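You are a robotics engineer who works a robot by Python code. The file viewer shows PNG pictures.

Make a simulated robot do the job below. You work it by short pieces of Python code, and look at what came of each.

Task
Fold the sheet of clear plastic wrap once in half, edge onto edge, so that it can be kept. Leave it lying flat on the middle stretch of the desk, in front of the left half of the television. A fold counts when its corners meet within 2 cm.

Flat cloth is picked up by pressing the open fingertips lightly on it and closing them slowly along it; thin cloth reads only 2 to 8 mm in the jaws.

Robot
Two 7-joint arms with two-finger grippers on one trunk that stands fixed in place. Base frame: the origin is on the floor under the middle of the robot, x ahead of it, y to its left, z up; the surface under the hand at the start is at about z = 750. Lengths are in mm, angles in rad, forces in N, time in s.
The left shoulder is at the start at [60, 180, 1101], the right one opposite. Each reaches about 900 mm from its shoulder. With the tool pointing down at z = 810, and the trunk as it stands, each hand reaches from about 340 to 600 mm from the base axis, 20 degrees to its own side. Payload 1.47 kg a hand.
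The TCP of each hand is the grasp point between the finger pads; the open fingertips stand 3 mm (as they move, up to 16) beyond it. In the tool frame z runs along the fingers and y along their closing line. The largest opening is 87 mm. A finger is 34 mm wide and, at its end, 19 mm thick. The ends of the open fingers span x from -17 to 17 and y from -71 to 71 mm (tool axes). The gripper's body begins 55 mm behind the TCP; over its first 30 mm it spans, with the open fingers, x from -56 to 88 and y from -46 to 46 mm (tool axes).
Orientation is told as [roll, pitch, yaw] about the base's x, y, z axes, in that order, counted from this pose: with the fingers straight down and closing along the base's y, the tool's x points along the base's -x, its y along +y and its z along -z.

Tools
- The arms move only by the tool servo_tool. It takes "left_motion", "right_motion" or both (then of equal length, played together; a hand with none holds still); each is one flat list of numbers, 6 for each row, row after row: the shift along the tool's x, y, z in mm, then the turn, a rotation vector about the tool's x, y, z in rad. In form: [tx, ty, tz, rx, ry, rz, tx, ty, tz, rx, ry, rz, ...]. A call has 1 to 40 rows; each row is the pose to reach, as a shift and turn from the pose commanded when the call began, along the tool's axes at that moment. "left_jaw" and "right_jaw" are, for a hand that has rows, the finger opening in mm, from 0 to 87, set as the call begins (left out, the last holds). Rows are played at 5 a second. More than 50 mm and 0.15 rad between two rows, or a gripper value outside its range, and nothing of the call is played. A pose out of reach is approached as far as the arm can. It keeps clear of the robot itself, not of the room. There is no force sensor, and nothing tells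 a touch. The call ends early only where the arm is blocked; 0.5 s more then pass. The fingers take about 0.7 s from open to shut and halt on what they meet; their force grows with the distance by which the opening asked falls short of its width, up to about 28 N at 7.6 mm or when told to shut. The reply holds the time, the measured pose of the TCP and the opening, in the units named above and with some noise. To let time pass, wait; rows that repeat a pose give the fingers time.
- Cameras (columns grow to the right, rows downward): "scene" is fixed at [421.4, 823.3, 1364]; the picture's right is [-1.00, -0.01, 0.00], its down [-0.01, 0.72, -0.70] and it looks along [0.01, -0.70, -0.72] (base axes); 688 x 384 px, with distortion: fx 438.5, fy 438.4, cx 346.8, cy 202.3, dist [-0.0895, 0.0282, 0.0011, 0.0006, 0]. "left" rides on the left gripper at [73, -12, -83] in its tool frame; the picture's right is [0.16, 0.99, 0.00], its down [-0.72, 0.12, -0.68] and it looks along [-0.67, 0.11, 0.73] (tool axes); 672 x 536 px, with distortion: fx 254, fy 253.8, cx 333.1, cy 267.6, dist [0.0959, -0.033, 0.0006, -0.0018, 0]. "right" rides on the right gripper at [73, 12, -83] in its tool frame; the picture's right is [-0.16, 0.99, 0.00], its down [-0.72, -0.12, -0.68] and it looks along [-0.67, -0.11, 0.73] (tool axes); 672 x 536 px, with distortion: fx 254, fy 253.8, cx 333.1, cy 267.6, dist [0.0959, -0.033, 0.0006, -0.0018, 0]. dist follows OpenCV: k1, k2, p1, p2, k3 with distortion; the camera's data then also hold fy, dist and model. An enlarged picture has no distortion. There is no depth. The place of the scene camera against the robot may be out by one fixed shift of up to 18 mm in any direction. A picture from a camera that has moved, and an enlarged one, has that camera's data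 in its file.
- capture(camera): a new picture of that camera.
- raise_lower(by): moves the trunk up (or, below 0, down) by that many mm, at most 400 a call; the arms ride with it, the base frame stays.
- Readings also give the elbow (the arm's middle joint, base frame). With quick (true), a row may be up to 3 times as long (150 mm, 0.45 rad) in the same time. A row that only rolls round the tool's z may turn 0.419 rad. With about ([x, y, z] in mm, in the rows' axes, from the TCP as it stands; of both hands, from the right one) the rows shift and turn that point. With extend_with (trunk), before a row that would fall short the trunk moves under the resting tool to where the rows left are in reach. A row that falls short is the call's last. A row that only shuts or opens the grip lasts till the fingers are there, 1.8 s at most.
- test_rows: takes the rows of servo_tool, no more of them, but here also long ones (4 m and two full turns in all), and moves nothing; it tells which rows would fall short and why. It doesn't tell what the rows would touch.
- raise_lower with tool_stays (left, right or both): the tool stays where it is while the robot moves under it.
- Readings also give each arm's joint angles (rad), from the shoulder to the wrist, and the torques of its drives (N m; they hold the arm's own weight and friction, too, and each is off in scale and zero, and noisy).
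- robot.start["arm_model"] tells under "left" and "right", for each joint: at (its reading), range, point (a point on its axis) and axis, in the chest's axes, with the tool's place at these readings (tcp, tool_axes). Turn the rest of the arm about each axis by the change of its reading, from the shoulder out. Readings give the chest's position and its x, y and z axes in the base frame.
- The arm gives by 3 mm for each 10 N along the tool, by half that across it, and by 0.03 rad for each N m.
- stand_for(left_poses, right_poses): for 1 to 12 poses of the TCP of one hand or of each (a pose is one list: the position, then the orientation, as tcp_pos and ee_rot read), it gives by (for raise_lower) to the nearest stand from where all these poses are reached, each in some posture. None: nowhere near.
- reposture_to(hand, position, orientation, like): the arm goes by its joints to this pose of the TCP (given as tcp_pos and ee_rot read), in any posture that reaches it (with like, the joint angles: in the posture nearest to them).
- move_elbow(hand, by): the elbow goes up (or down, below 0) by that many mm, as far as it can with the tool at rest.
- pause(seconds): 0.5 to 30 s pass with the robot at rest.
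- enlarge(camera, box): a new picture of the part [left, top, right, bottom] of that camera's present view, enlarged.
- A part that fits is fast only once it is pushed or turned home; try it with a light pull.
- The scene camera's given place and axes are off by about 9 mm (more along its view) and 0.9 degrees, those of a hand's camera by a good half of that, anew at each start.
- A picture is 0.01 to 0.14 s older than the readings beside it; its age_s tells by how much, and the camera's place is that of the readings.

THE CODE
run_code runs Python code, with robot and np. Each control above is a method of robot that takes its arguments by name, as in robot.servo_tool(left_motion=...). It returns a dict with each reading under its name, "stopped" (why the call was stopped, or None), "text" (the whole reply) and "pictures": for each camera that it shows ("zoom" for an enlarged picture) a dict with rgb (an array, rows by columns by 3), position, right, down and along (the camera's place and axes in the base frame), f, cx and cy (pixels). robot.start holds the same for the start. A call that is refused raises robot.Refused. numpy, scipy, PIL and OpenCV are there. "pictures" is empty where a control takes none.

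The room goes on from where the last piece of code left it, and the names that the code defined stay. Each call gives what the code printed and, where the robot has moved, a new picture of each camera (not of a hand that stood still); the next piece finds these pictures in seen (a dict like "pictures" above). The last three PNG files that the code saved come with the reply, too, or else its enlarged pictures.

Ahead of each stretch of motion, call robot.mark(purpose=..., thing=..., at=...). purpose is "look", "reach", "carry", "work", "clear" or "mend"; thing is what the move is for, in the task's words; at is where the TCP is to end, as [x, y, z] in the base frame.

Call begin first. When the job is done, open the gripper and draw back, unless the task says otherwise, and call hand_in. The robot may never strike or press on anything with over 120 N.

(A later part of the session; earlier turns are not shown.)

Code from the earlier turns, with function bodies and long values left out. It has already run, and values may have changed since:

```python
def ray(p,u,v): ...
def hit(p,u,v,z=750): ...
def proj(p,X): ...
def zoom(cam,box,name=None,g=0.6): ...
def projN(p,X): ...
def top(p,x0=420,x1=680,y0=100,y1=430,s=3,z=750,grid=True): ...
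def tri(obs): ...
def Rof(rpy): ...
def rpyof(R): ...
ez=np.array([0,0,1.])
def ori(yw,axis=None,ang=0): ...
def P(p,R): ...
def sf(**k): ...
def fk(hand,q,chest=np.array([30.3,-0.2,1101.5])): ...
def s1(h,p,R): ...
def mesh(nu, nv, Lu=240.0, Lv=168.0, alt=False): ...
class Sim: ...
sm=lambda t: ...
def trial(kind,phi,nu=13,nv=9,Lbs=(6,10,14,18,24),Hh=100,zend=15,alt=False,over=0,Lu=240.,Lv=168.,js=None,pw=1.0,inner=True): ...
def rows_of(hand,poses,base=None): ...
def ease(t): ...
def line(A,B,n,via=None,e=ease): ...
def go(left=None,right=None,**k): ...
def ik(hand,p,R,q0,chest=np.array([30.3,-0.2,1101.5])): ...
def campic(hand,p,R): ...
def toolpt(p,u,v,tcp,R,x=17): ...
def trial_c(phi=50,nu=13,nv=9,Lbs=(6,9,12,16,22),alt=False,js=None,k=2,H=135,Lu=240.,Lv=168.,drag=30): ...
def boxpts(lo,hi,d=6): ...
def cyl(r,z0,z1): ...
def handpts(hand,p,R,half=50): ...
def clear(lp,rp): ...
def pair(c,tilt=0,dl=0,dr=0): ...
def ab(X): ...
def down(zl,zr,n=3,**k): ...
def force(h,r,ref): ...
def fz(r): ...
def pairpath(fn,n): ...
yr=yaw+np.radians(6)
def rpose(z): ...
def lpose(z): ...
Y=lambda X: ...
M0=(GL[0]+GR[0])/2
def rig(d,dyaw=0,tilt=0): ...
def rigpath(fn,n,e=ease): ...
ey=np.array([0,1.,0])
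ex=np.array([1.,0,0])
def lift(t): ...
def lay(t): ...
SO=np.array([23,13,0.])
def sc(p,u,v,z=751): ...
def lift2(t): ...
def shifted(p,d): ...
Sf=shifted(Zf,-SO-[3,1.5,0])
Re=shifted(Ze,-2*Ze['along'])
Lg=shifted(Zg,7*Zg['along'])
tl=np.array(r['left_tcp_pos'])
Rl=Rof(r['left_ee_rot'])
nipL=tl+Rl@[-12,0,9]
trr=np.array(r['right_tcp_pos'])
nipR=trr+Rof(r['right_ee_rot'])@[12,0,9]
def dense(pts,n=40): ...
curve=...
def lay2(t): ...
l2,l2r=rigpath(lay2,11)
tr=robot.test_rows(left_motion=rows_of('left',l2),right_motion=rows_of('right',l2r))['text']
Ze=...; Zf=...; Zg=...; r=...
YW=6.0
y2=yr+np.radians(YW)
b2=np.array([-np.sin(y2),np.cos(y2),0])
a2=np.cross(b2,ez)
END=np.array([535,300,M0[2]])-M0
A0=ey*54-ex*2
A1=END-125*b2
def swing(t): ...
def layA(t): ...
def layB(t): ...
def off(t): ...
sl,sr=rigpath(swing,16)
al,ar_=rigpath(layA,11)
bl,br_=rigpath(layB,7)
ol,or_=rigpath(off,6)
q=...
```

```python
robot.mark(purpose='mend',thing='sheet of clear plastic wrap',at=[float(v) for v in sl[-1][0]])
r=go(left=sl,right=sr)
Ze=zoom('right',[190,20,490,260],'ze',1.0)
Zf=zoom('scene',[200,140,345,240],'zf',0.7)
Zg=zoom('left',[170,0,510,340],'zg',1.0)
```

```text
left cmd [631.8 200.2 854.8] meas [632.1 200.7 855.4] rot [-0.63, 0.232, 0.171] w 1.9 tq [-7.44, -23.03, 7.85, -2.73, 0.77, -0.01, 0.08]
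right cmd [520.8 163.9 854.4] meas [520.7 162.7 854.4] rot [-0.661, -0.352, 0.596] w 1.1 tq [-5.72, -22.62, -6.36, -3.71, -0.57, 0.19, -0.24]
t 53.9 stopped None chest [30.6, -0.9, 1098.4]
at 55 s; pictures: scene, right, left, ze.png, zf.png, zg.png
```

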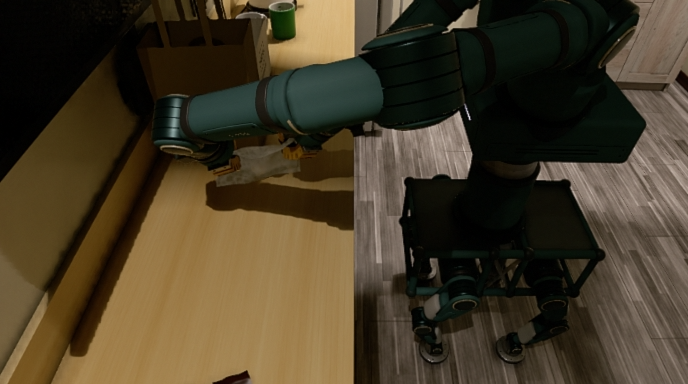

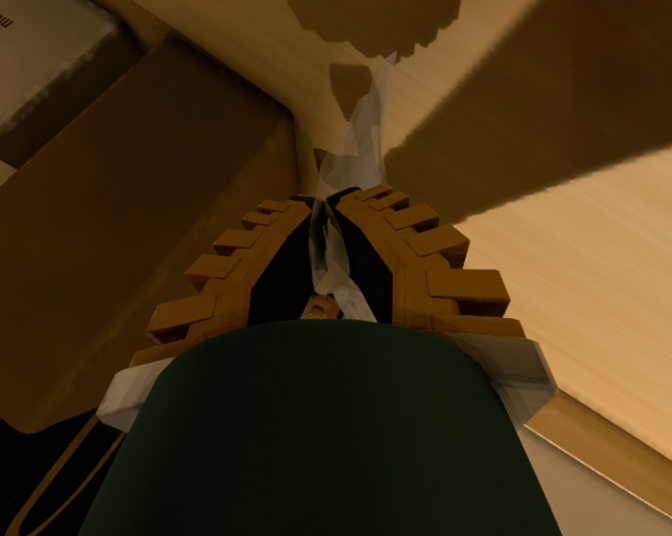

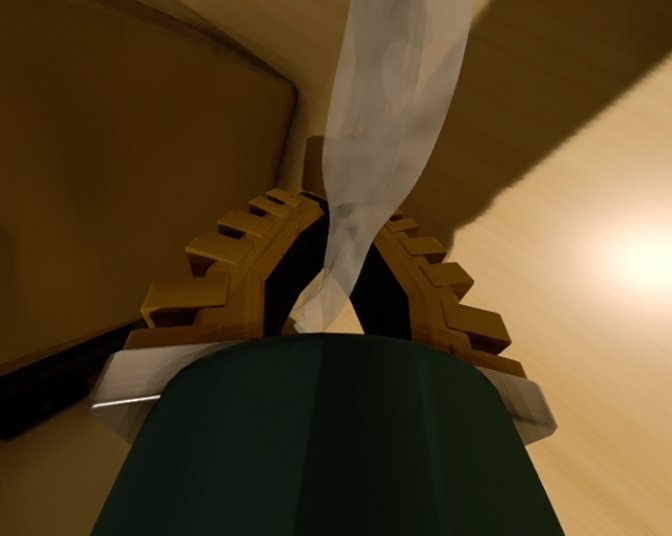

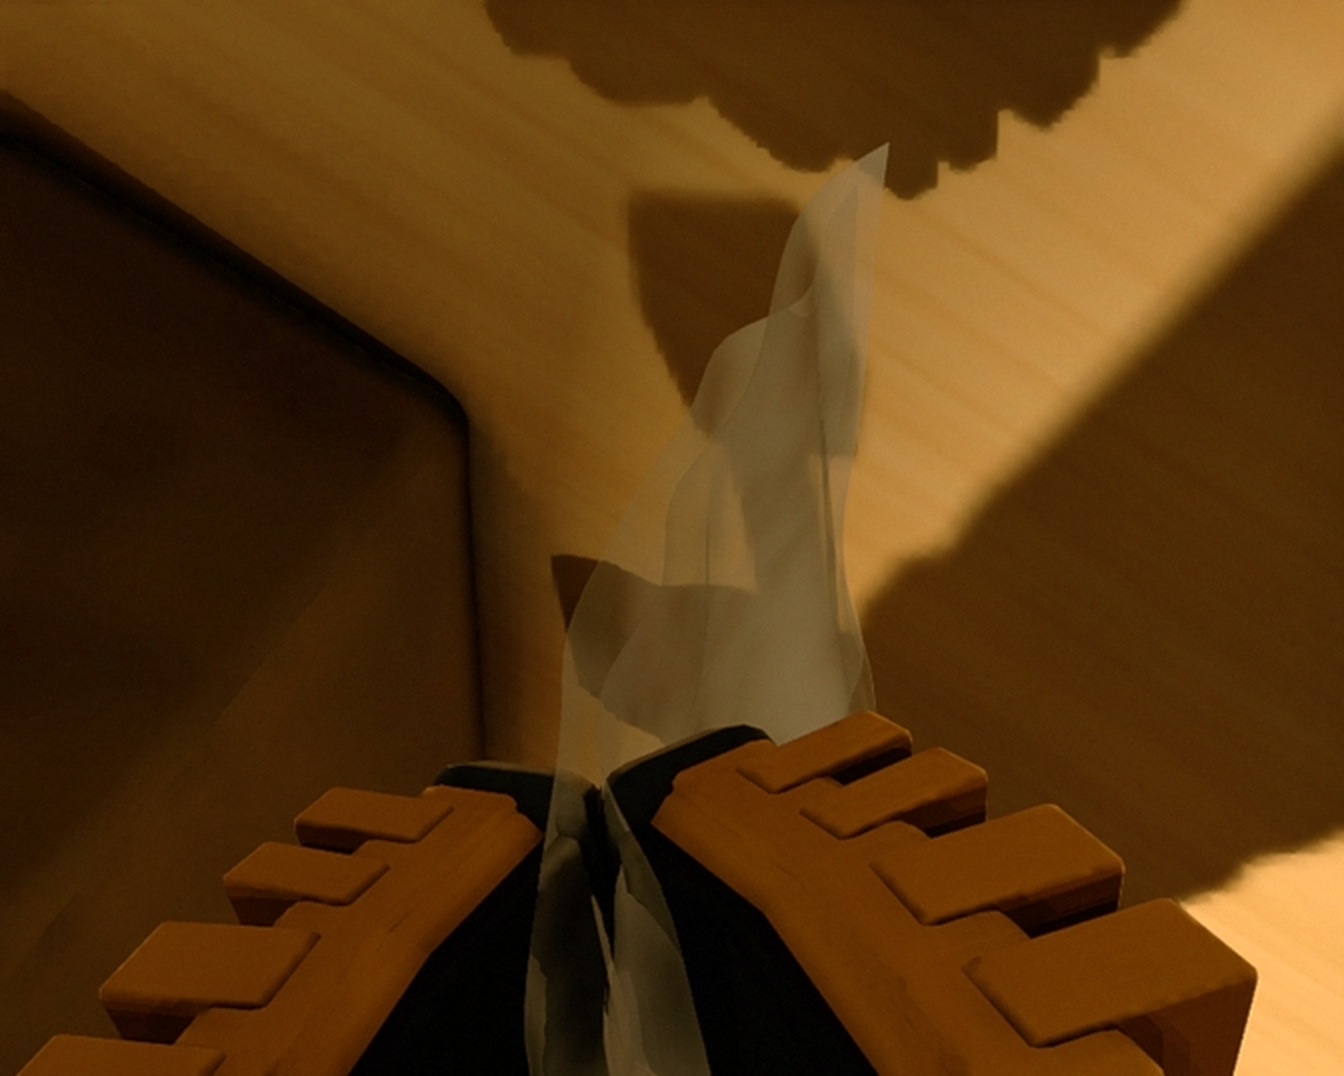

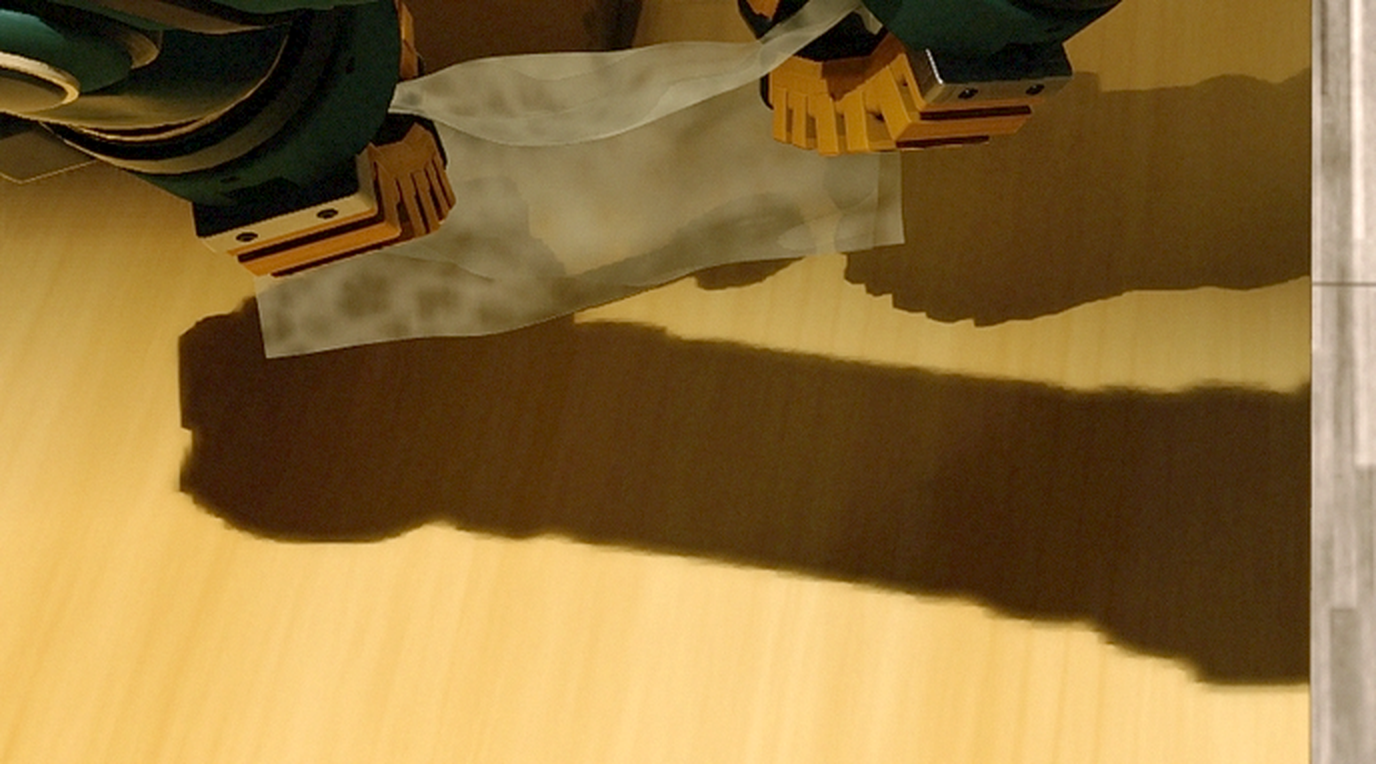

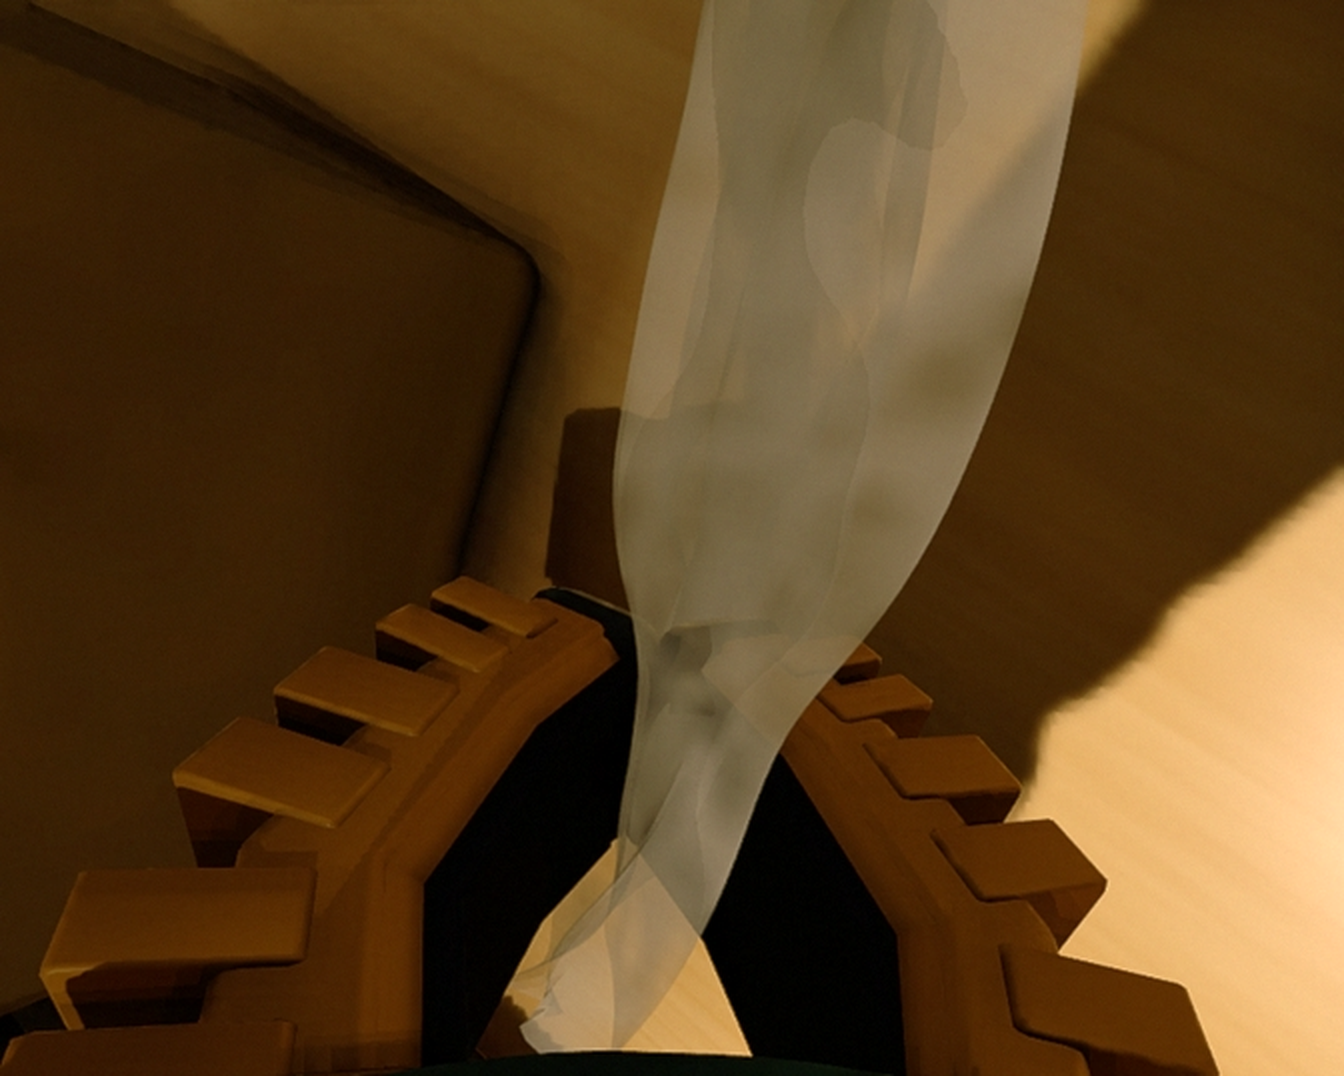

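```python
Sf=shifted(Zf,-SO-[3,1.5,0]); Re=shifted(Ze,-2*Ze['along'])
tl=np.array(r['left_tcp_pos']); nipL=tl+Rof(r['left_ee_rot'])@[-12,0,9]
trr=np.array(r['right_tcp_pos']); nipR=trr+Rof(r['right_ee_rot'])@[12,0,9]; print('nips',nipL,nipR)
rel=lambda X:np.array([(X-nipR)@a2,(X-nipR)@b2,X[2]])
X,e=tri([(Sf,903/2,243/2),(Re,444,71.5)]); print('near A',rel(X),e)
X,e=tri([(Sf,880/2,246/2),(Re,857/2,187/2)]); print('near B',rel(X),e)
curve=dense([(888,143),(865,370),(845,540),(850,600),(875,700)],20)
for uv in [(800,256),(700,276),(600,307),(490,335),(380,343)]:
    best=min(((tri([(Sf,uv[0]/2,uv[1]/2),(Re,c[0]/2,c[1]/2)]),c) for c in curve),key=lambda t:t[0][1][0]); print(uv,rel(best[0][0]),round(best[0][1][0],1),best[1])
print('far',[ (rel(hit(Sf,267/2,357/2,z)).round().tolist(),round(np.linalg.norm(hit(Sf,267/2,357/2,z)-nipL))) for z in (760,765,770,775,780)])
# side edge of the near end, on the plane a = -18
for uv in [(600,780),(610,690),(665,580),(675,490),(745,390),(775,290),(810,200),(888,143)]:
    o,d=ray(Re,uv[0]/2,uv[1]/2); s_=(-18-(o-nipR)@a2)/(d@a2); print(uv,rel(o+s_*d))
```

```text
nips [642.9 197.2 845.6] [516.5 153.2 843.6]
near A [-20.5 -13.9 760.6] [1.0791452409353361, 1.0791452409353934]
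near B [-14.5 -18.  758.2] [1.5511465362630938, 1.5511465362630346]
(800, 256) [  7.  -16.8 760.3] 0.1 [863.9 378.9]
(700, 276) [ 34.  -20.5 757.4] 0.0 [846.1 531.1]
(600, 307) [ 62.4 -12.6 761.3] 0.0 [875. 700.]
(490, 335) [ 90.5 -24.5 743.8] 4.2 [875. 700.]
(380, 343) [117.3 -37.2 729.7] 10.8 [875. 700.]
far [([149.0, -23.0, 760.0], 90), ([149.0, -17.0, 765.0], 84), ([148.0, -11.0, 770.0], 78), ([148.0, -6.0, 775.0], 72), ([148.0, -0.0, 780.0], 67)]
(600, 780) [-18.   -1.4 839.2]
(610, 690) [-18.   -5.5 830.9]
(665, 580) [-18.   -7.4 818.4]
(675, 490) [-18.  -12.1 808.7]
(745, 390) [-18.  -12.4 795.1]
(775, 290) [-18.  -16.4 781.8]
(810, 200) [-18.  -19.6 768.6]
(888, 143) [-18.  -16.1 758.1]
at 55 s; pictures: none, as the robot has not moved
```

```python
robot.mark(purpose='carry',thing='sheet of clear plastic wrap',at=[float(v) for v in bl[-1][0]])
r=go(left=al,right=ar_)
Ze=zoom('right',[170,20,470,260],'ze',0.8)
Zf=zoom('scene',[200,155,345,255],'zf',0.7)
Zg=zoom('left',[170,0,510,340],'zg',0.8)
```

```text
left cmd [605.3 275.7 811. ] meas [606.  275.3 811.3] rot [-0.751, 0.208, 0.144] w 1.9 tq [-6.13, -23.83, 8.16, -1.81, 0.78, 0.16, 0.12]
right cmd [494.4 239.3 810.2] meas [494.8 239.2 810.7] rot [-0.779, -0.323, 0.643] w 1.1 tq [-5.43, -24.95, -5.45, -4.19, -0.78, 0.37, -0.24]
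t 57.6 stopped None chest [30.8, -0.9, 1098.9]
at 58 s; pictures: scene, right, left, ze.png, zf.png, zg.png
```

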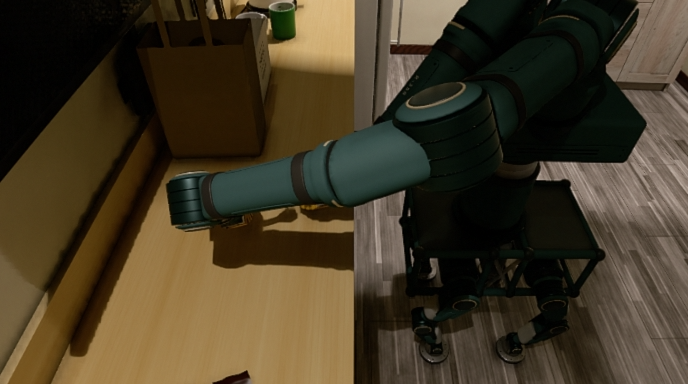

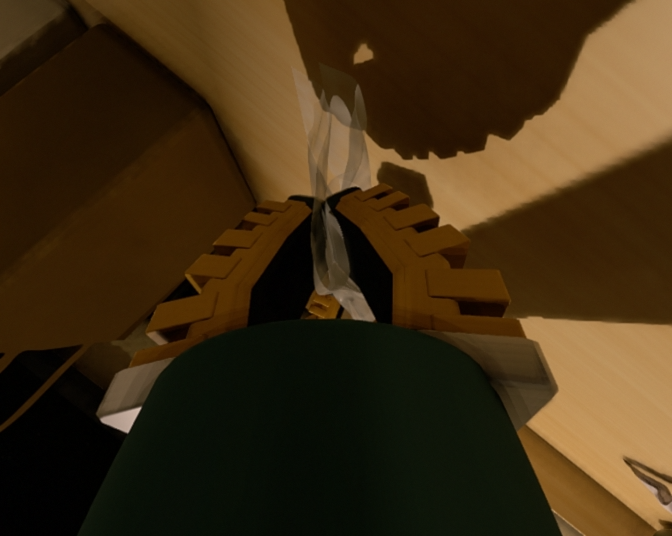

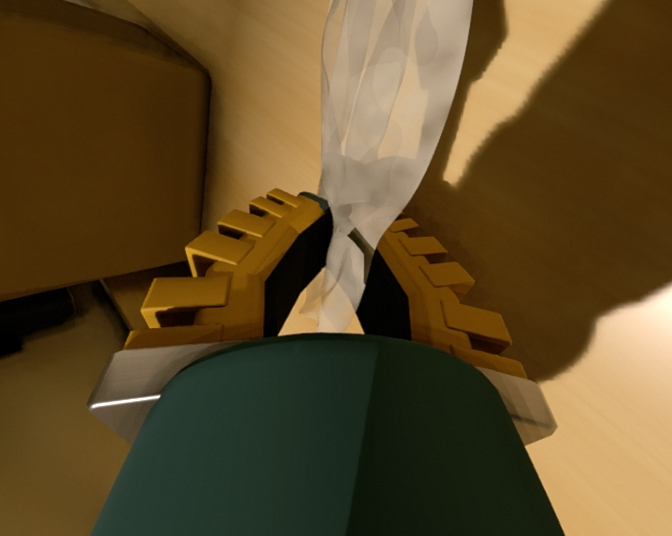

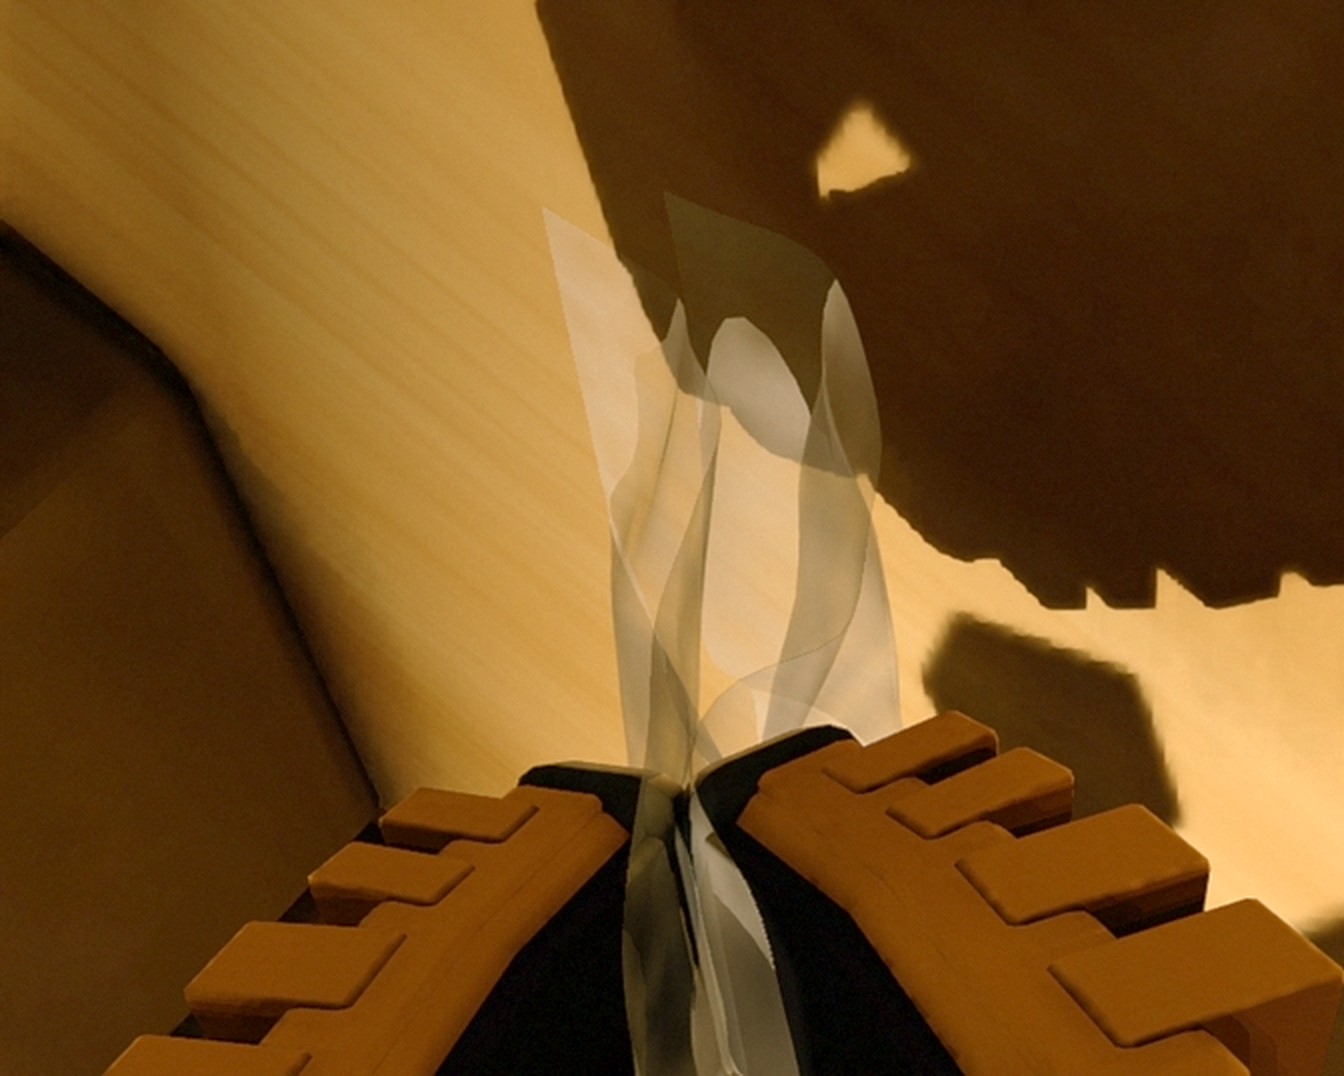

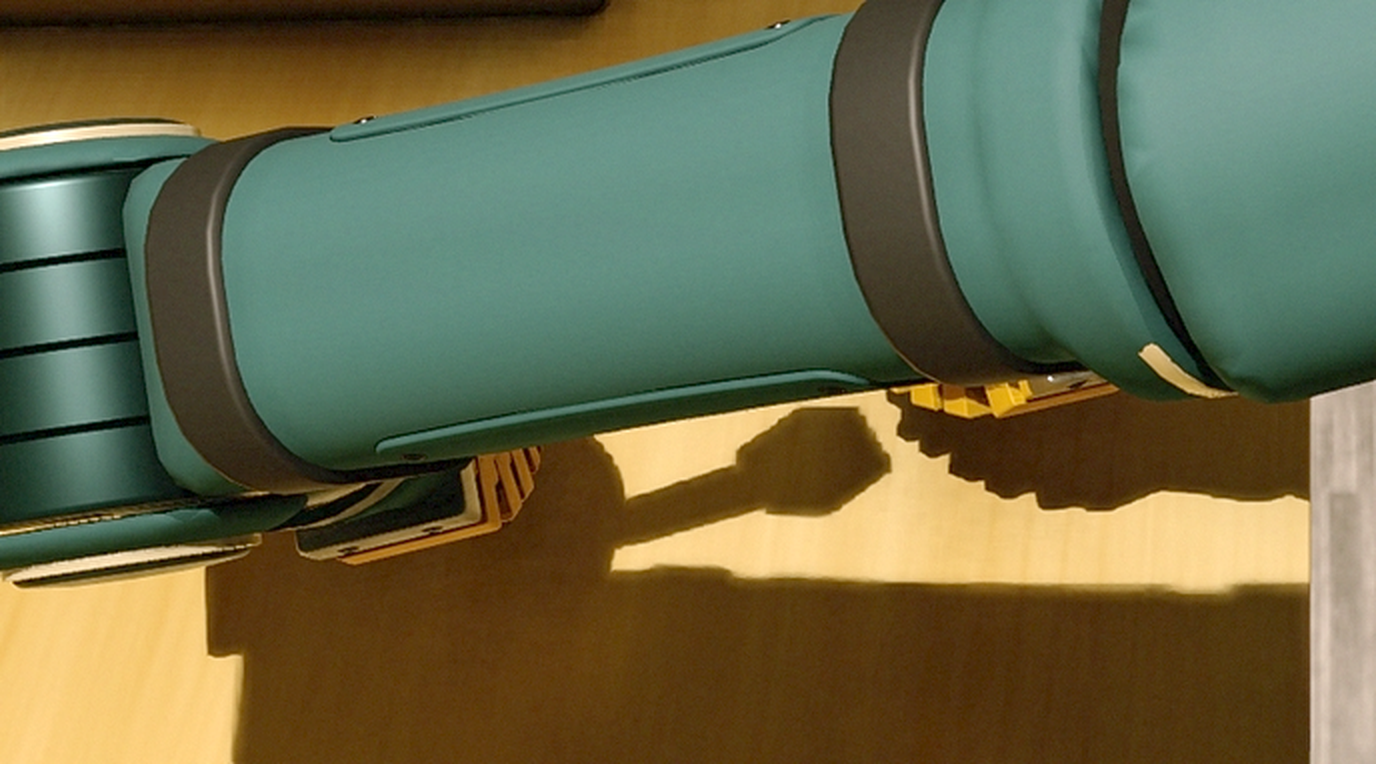

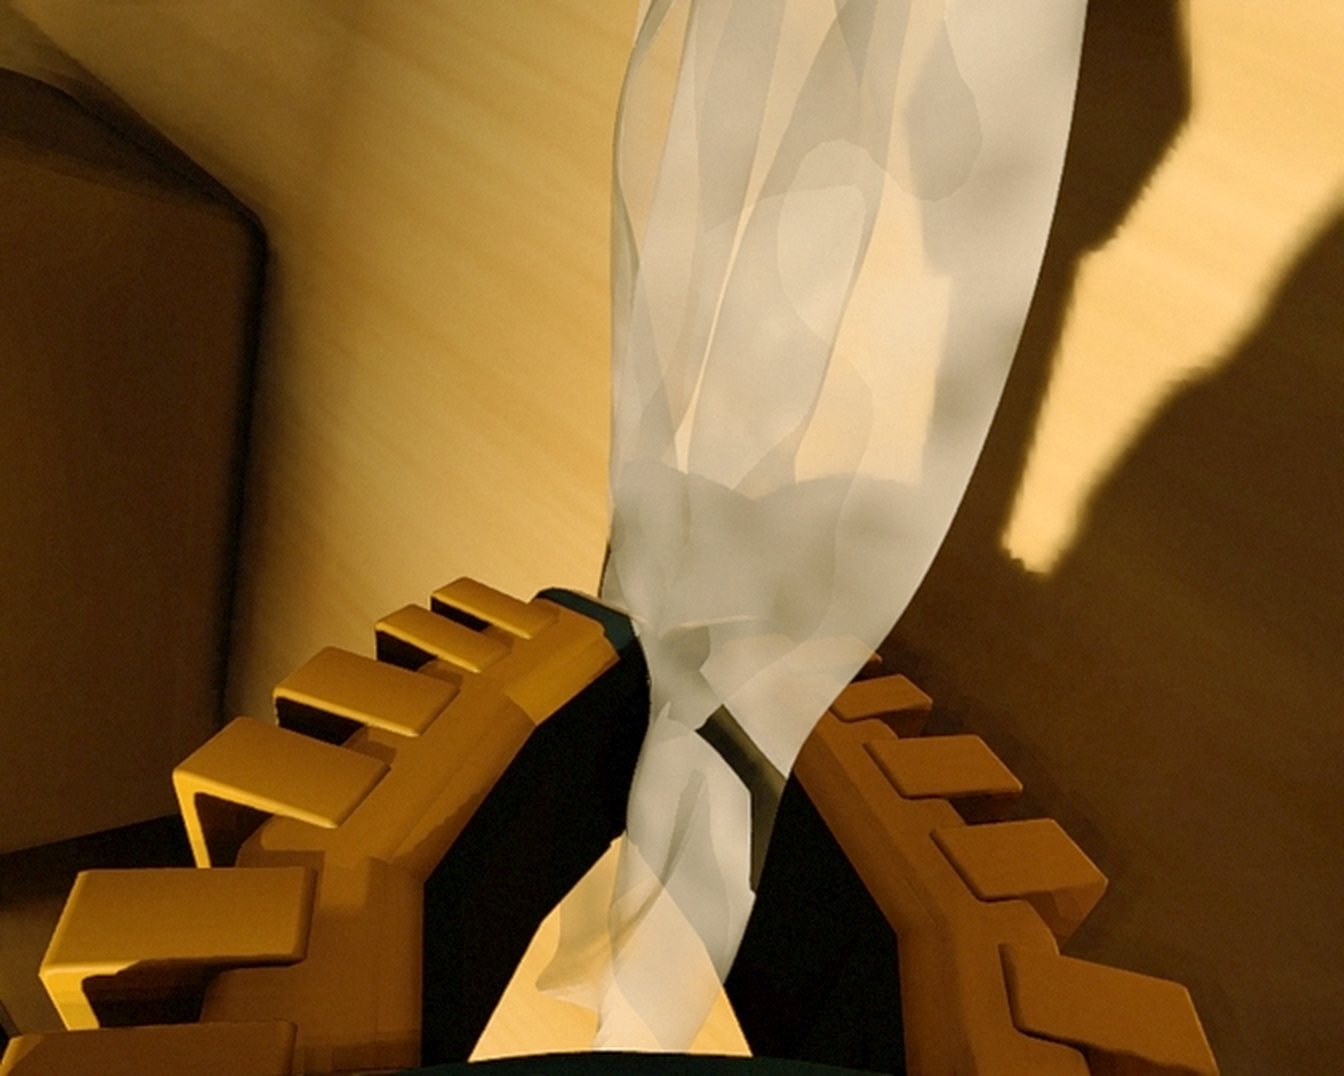

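```python
r=go(left=bl,right=br_)
Ze=zoom('right',[170,40,420,240],'ze',0.8)
Zg=zoom('left',[170,0,450,260],'zg',0.8)
trr=np.array(r['right_tcp_pos']); nipR=trr+Rof(r['right_ee_rot'])@[12,0,9]
```

```text
left cmd [590.5 318.2 786. ] meas [590.1 319.9 786.9] rot [-0.751, 0.208, 0.145] w 1.9 tq [-5.41, -23.06, 7.59, -1.93, 0.82, 0.27, 0.13]
right cmd [479.5 281.8 785.2] meas [478.5 280.6 785.3] rot [-0.779, -0.323, 0.643] w 1.1 tq [-5.12, -25.42, -4.07, -5.41, -0.76, 0.49, -0.23]
t 59.7 stopped None chest [29.3, 0.7, 1098.8]
at 60 s; pictures: scene, right, left, ze.png, zg.png
```

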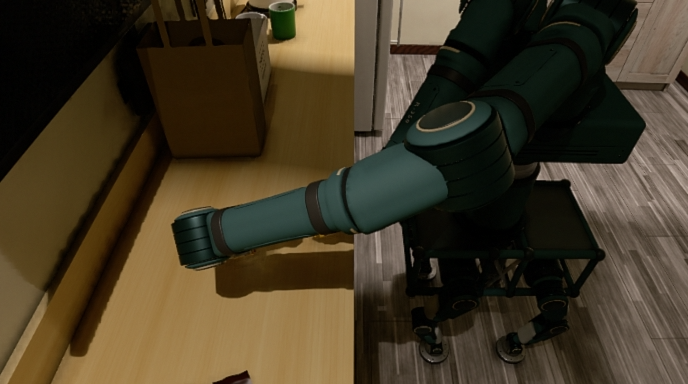

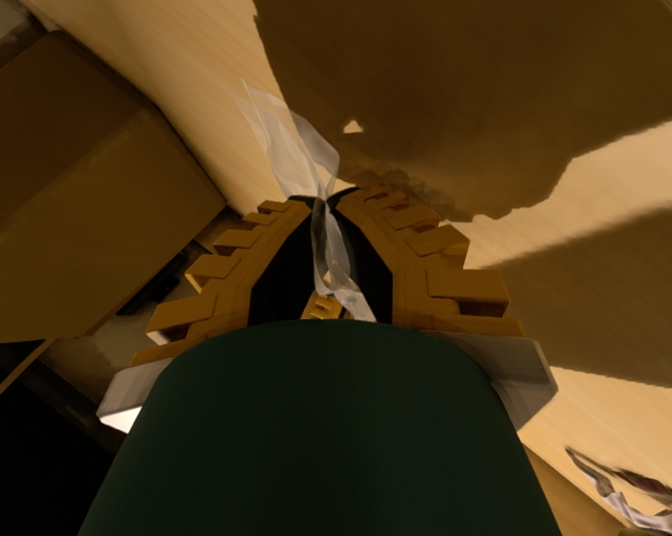

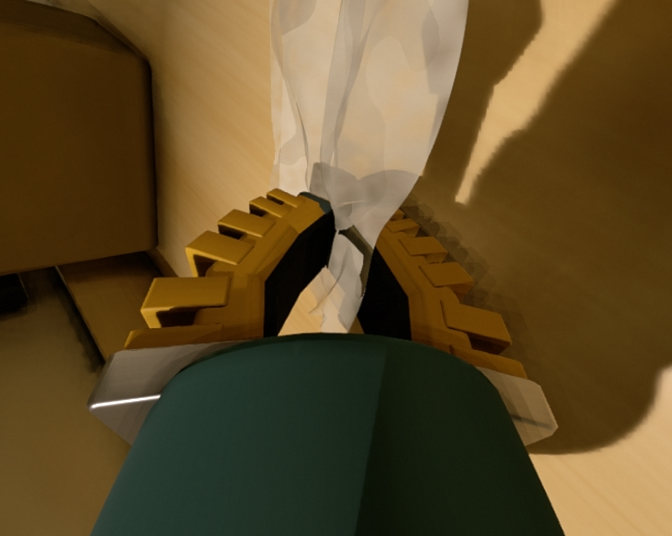

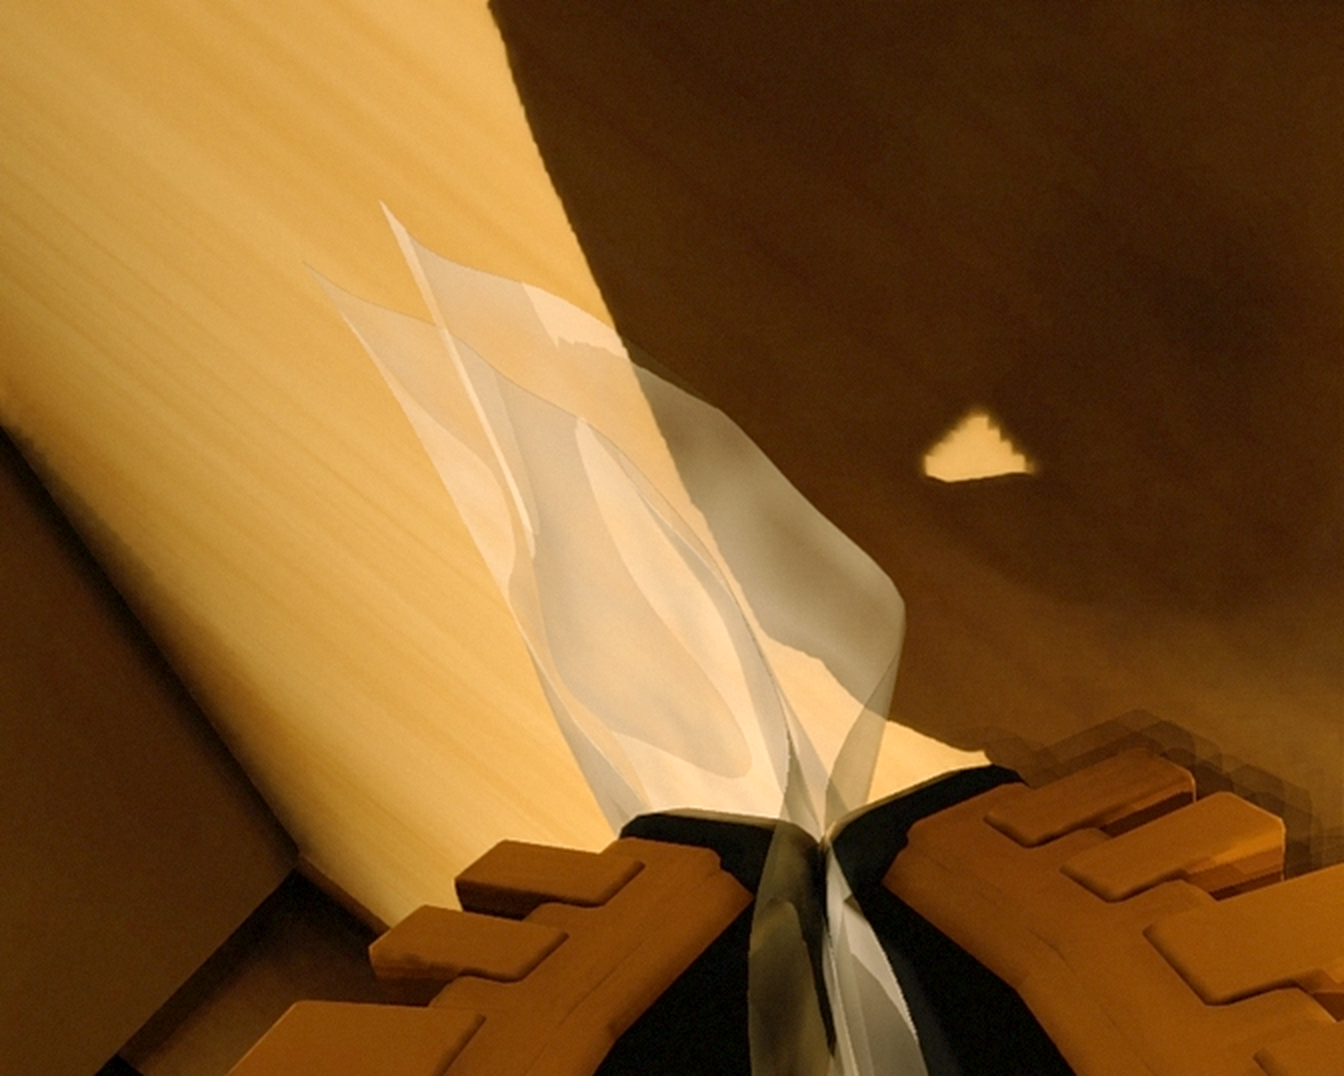

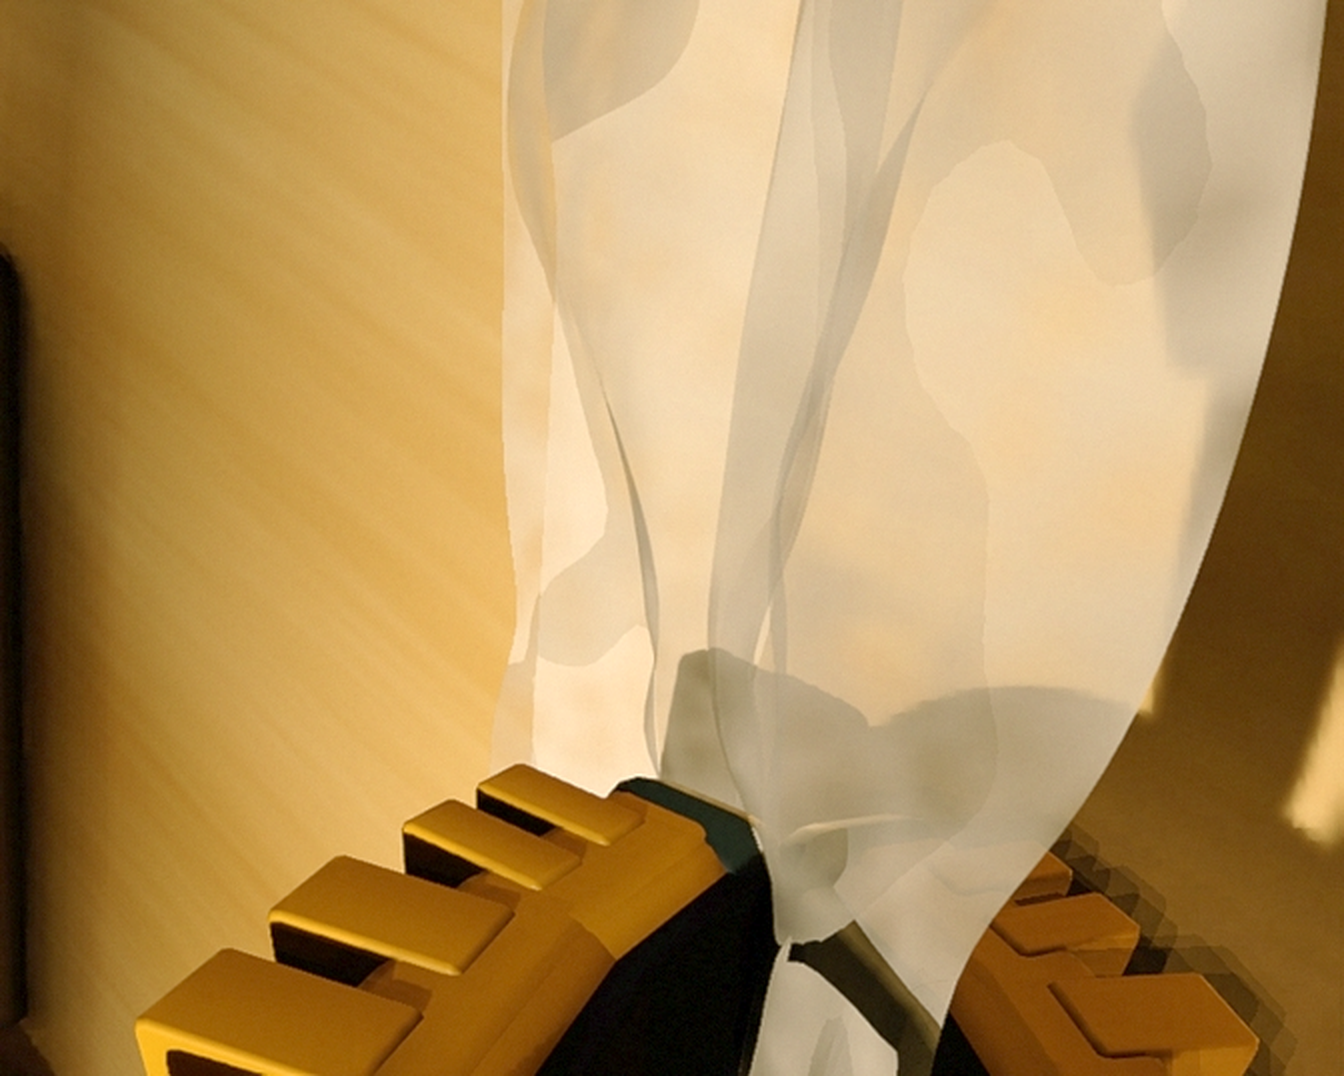

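```python
Re=shifted(Ze,-2*Ze['along']); Lg=shifted(Zg,7*Zg['along'])
for z in (751,754,757): print('near top',z,rel(hit(Re,151,131,z)),'bot',rel(hit(Re,381/2,100,z)))
print('outer',[rel(hit(Lg,u/2,v/2,752)) for u,v in [(502,0),(505,450),(490,770)]])
print('inner',[rel(hit(Lg,u/2,v/2,751)) for u,v in [(543,0),(552,300),(533,750)]])
tl=np.array(r['left_tcp_pos']); nipL=tl+Rof(r['left_ee_rot'])@[-12,0,9]; print(rel(nipL),nipR)
```

```text
near top 751 [-18.2 -78.4 751. ] bot [-28.7 -60.5 751. ]
near top 754 [-22.1 -72.1 754. ] bot [-32.  -55.1 754. ]
near top 757 [-25.9 -65.8 757. ] bot [-35.4 -49.7 757. ]
outer [array([ 31.1, -77. , 752. ]), array([ 76.7, -73. , 752. ]), array([118.7, -73.3, 752. ])]
inner [array([ 31.3, -70.9, 751. ]), array([ 59.8, -66.5, 751. ]), array([114. , -65.1, 751. ])]
[134.3   1.  778. ] [474.8 269.9 775.4]
at 60 s; pictures: none, as the robot has not moved
```

```python
tab=[(1,3,-42),(3,6,-42),(7,8,-41),(14,10,-39),(24,12,-36),(35,15,-32),(46,21,-28),(55,32,-23),(61,48,-18),(64,68,-13),(64,88,-8),(62,105,-4),(60,116,-1),(59,120,0)]
ps=[rig(END+d*b2+ez*(17+h),YW,t) for d,h,t in tab]; ol=[p[0] for p in ps]; or_=[p[1] for p in ps]
tr=robot.test_rows(left_motion=rows_of('left',ol),right_motion=rows_of('right',or_))['text']; print(tr,clear(ol,or_).min(0))
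if 'every row' in tr:
    robot.mark(purpose='clear',thing='sheet of clear plastic wrap',at=[float(v) for v in ol[-1][0]])
    r=go(left=ol,right=or_,left_jaw=24,right_jaw=24)
    Zf=zoom('scene',[205,180,345,280],'zf',0.7)
    Zg=zoom('left',[100,0,400,240],'zg',0.8)
    Ze=zoom('right',[100,40,400,280],'ze',0.8)
```

```text
every row is in reach [ 21.3 186.  179.9 742.  740. ]
left cmd [570.9 373.9 905.1] meas [569.8 375.1 904.8] rot [-0.003, 0.279, 0.337] w 26.1 tq [-5.62, -23.61, 6.29, -4.81, 0.19, 0.29, 0.11]
right cmd [460.1 337.5 906.1] meas [459.2 337.3 906.8] rot [-0.003, -0.436, 0.338] w 26.1 tq [-6.58, -24.81, -1.73, -6.47, -0.35, -0.39, -0.18]
t 63.0 stopped None chest [30.6, -0.2, 1104.2]
at 63 s; pictures: scene, right, left, zf.png, zg.png, ze.png
```

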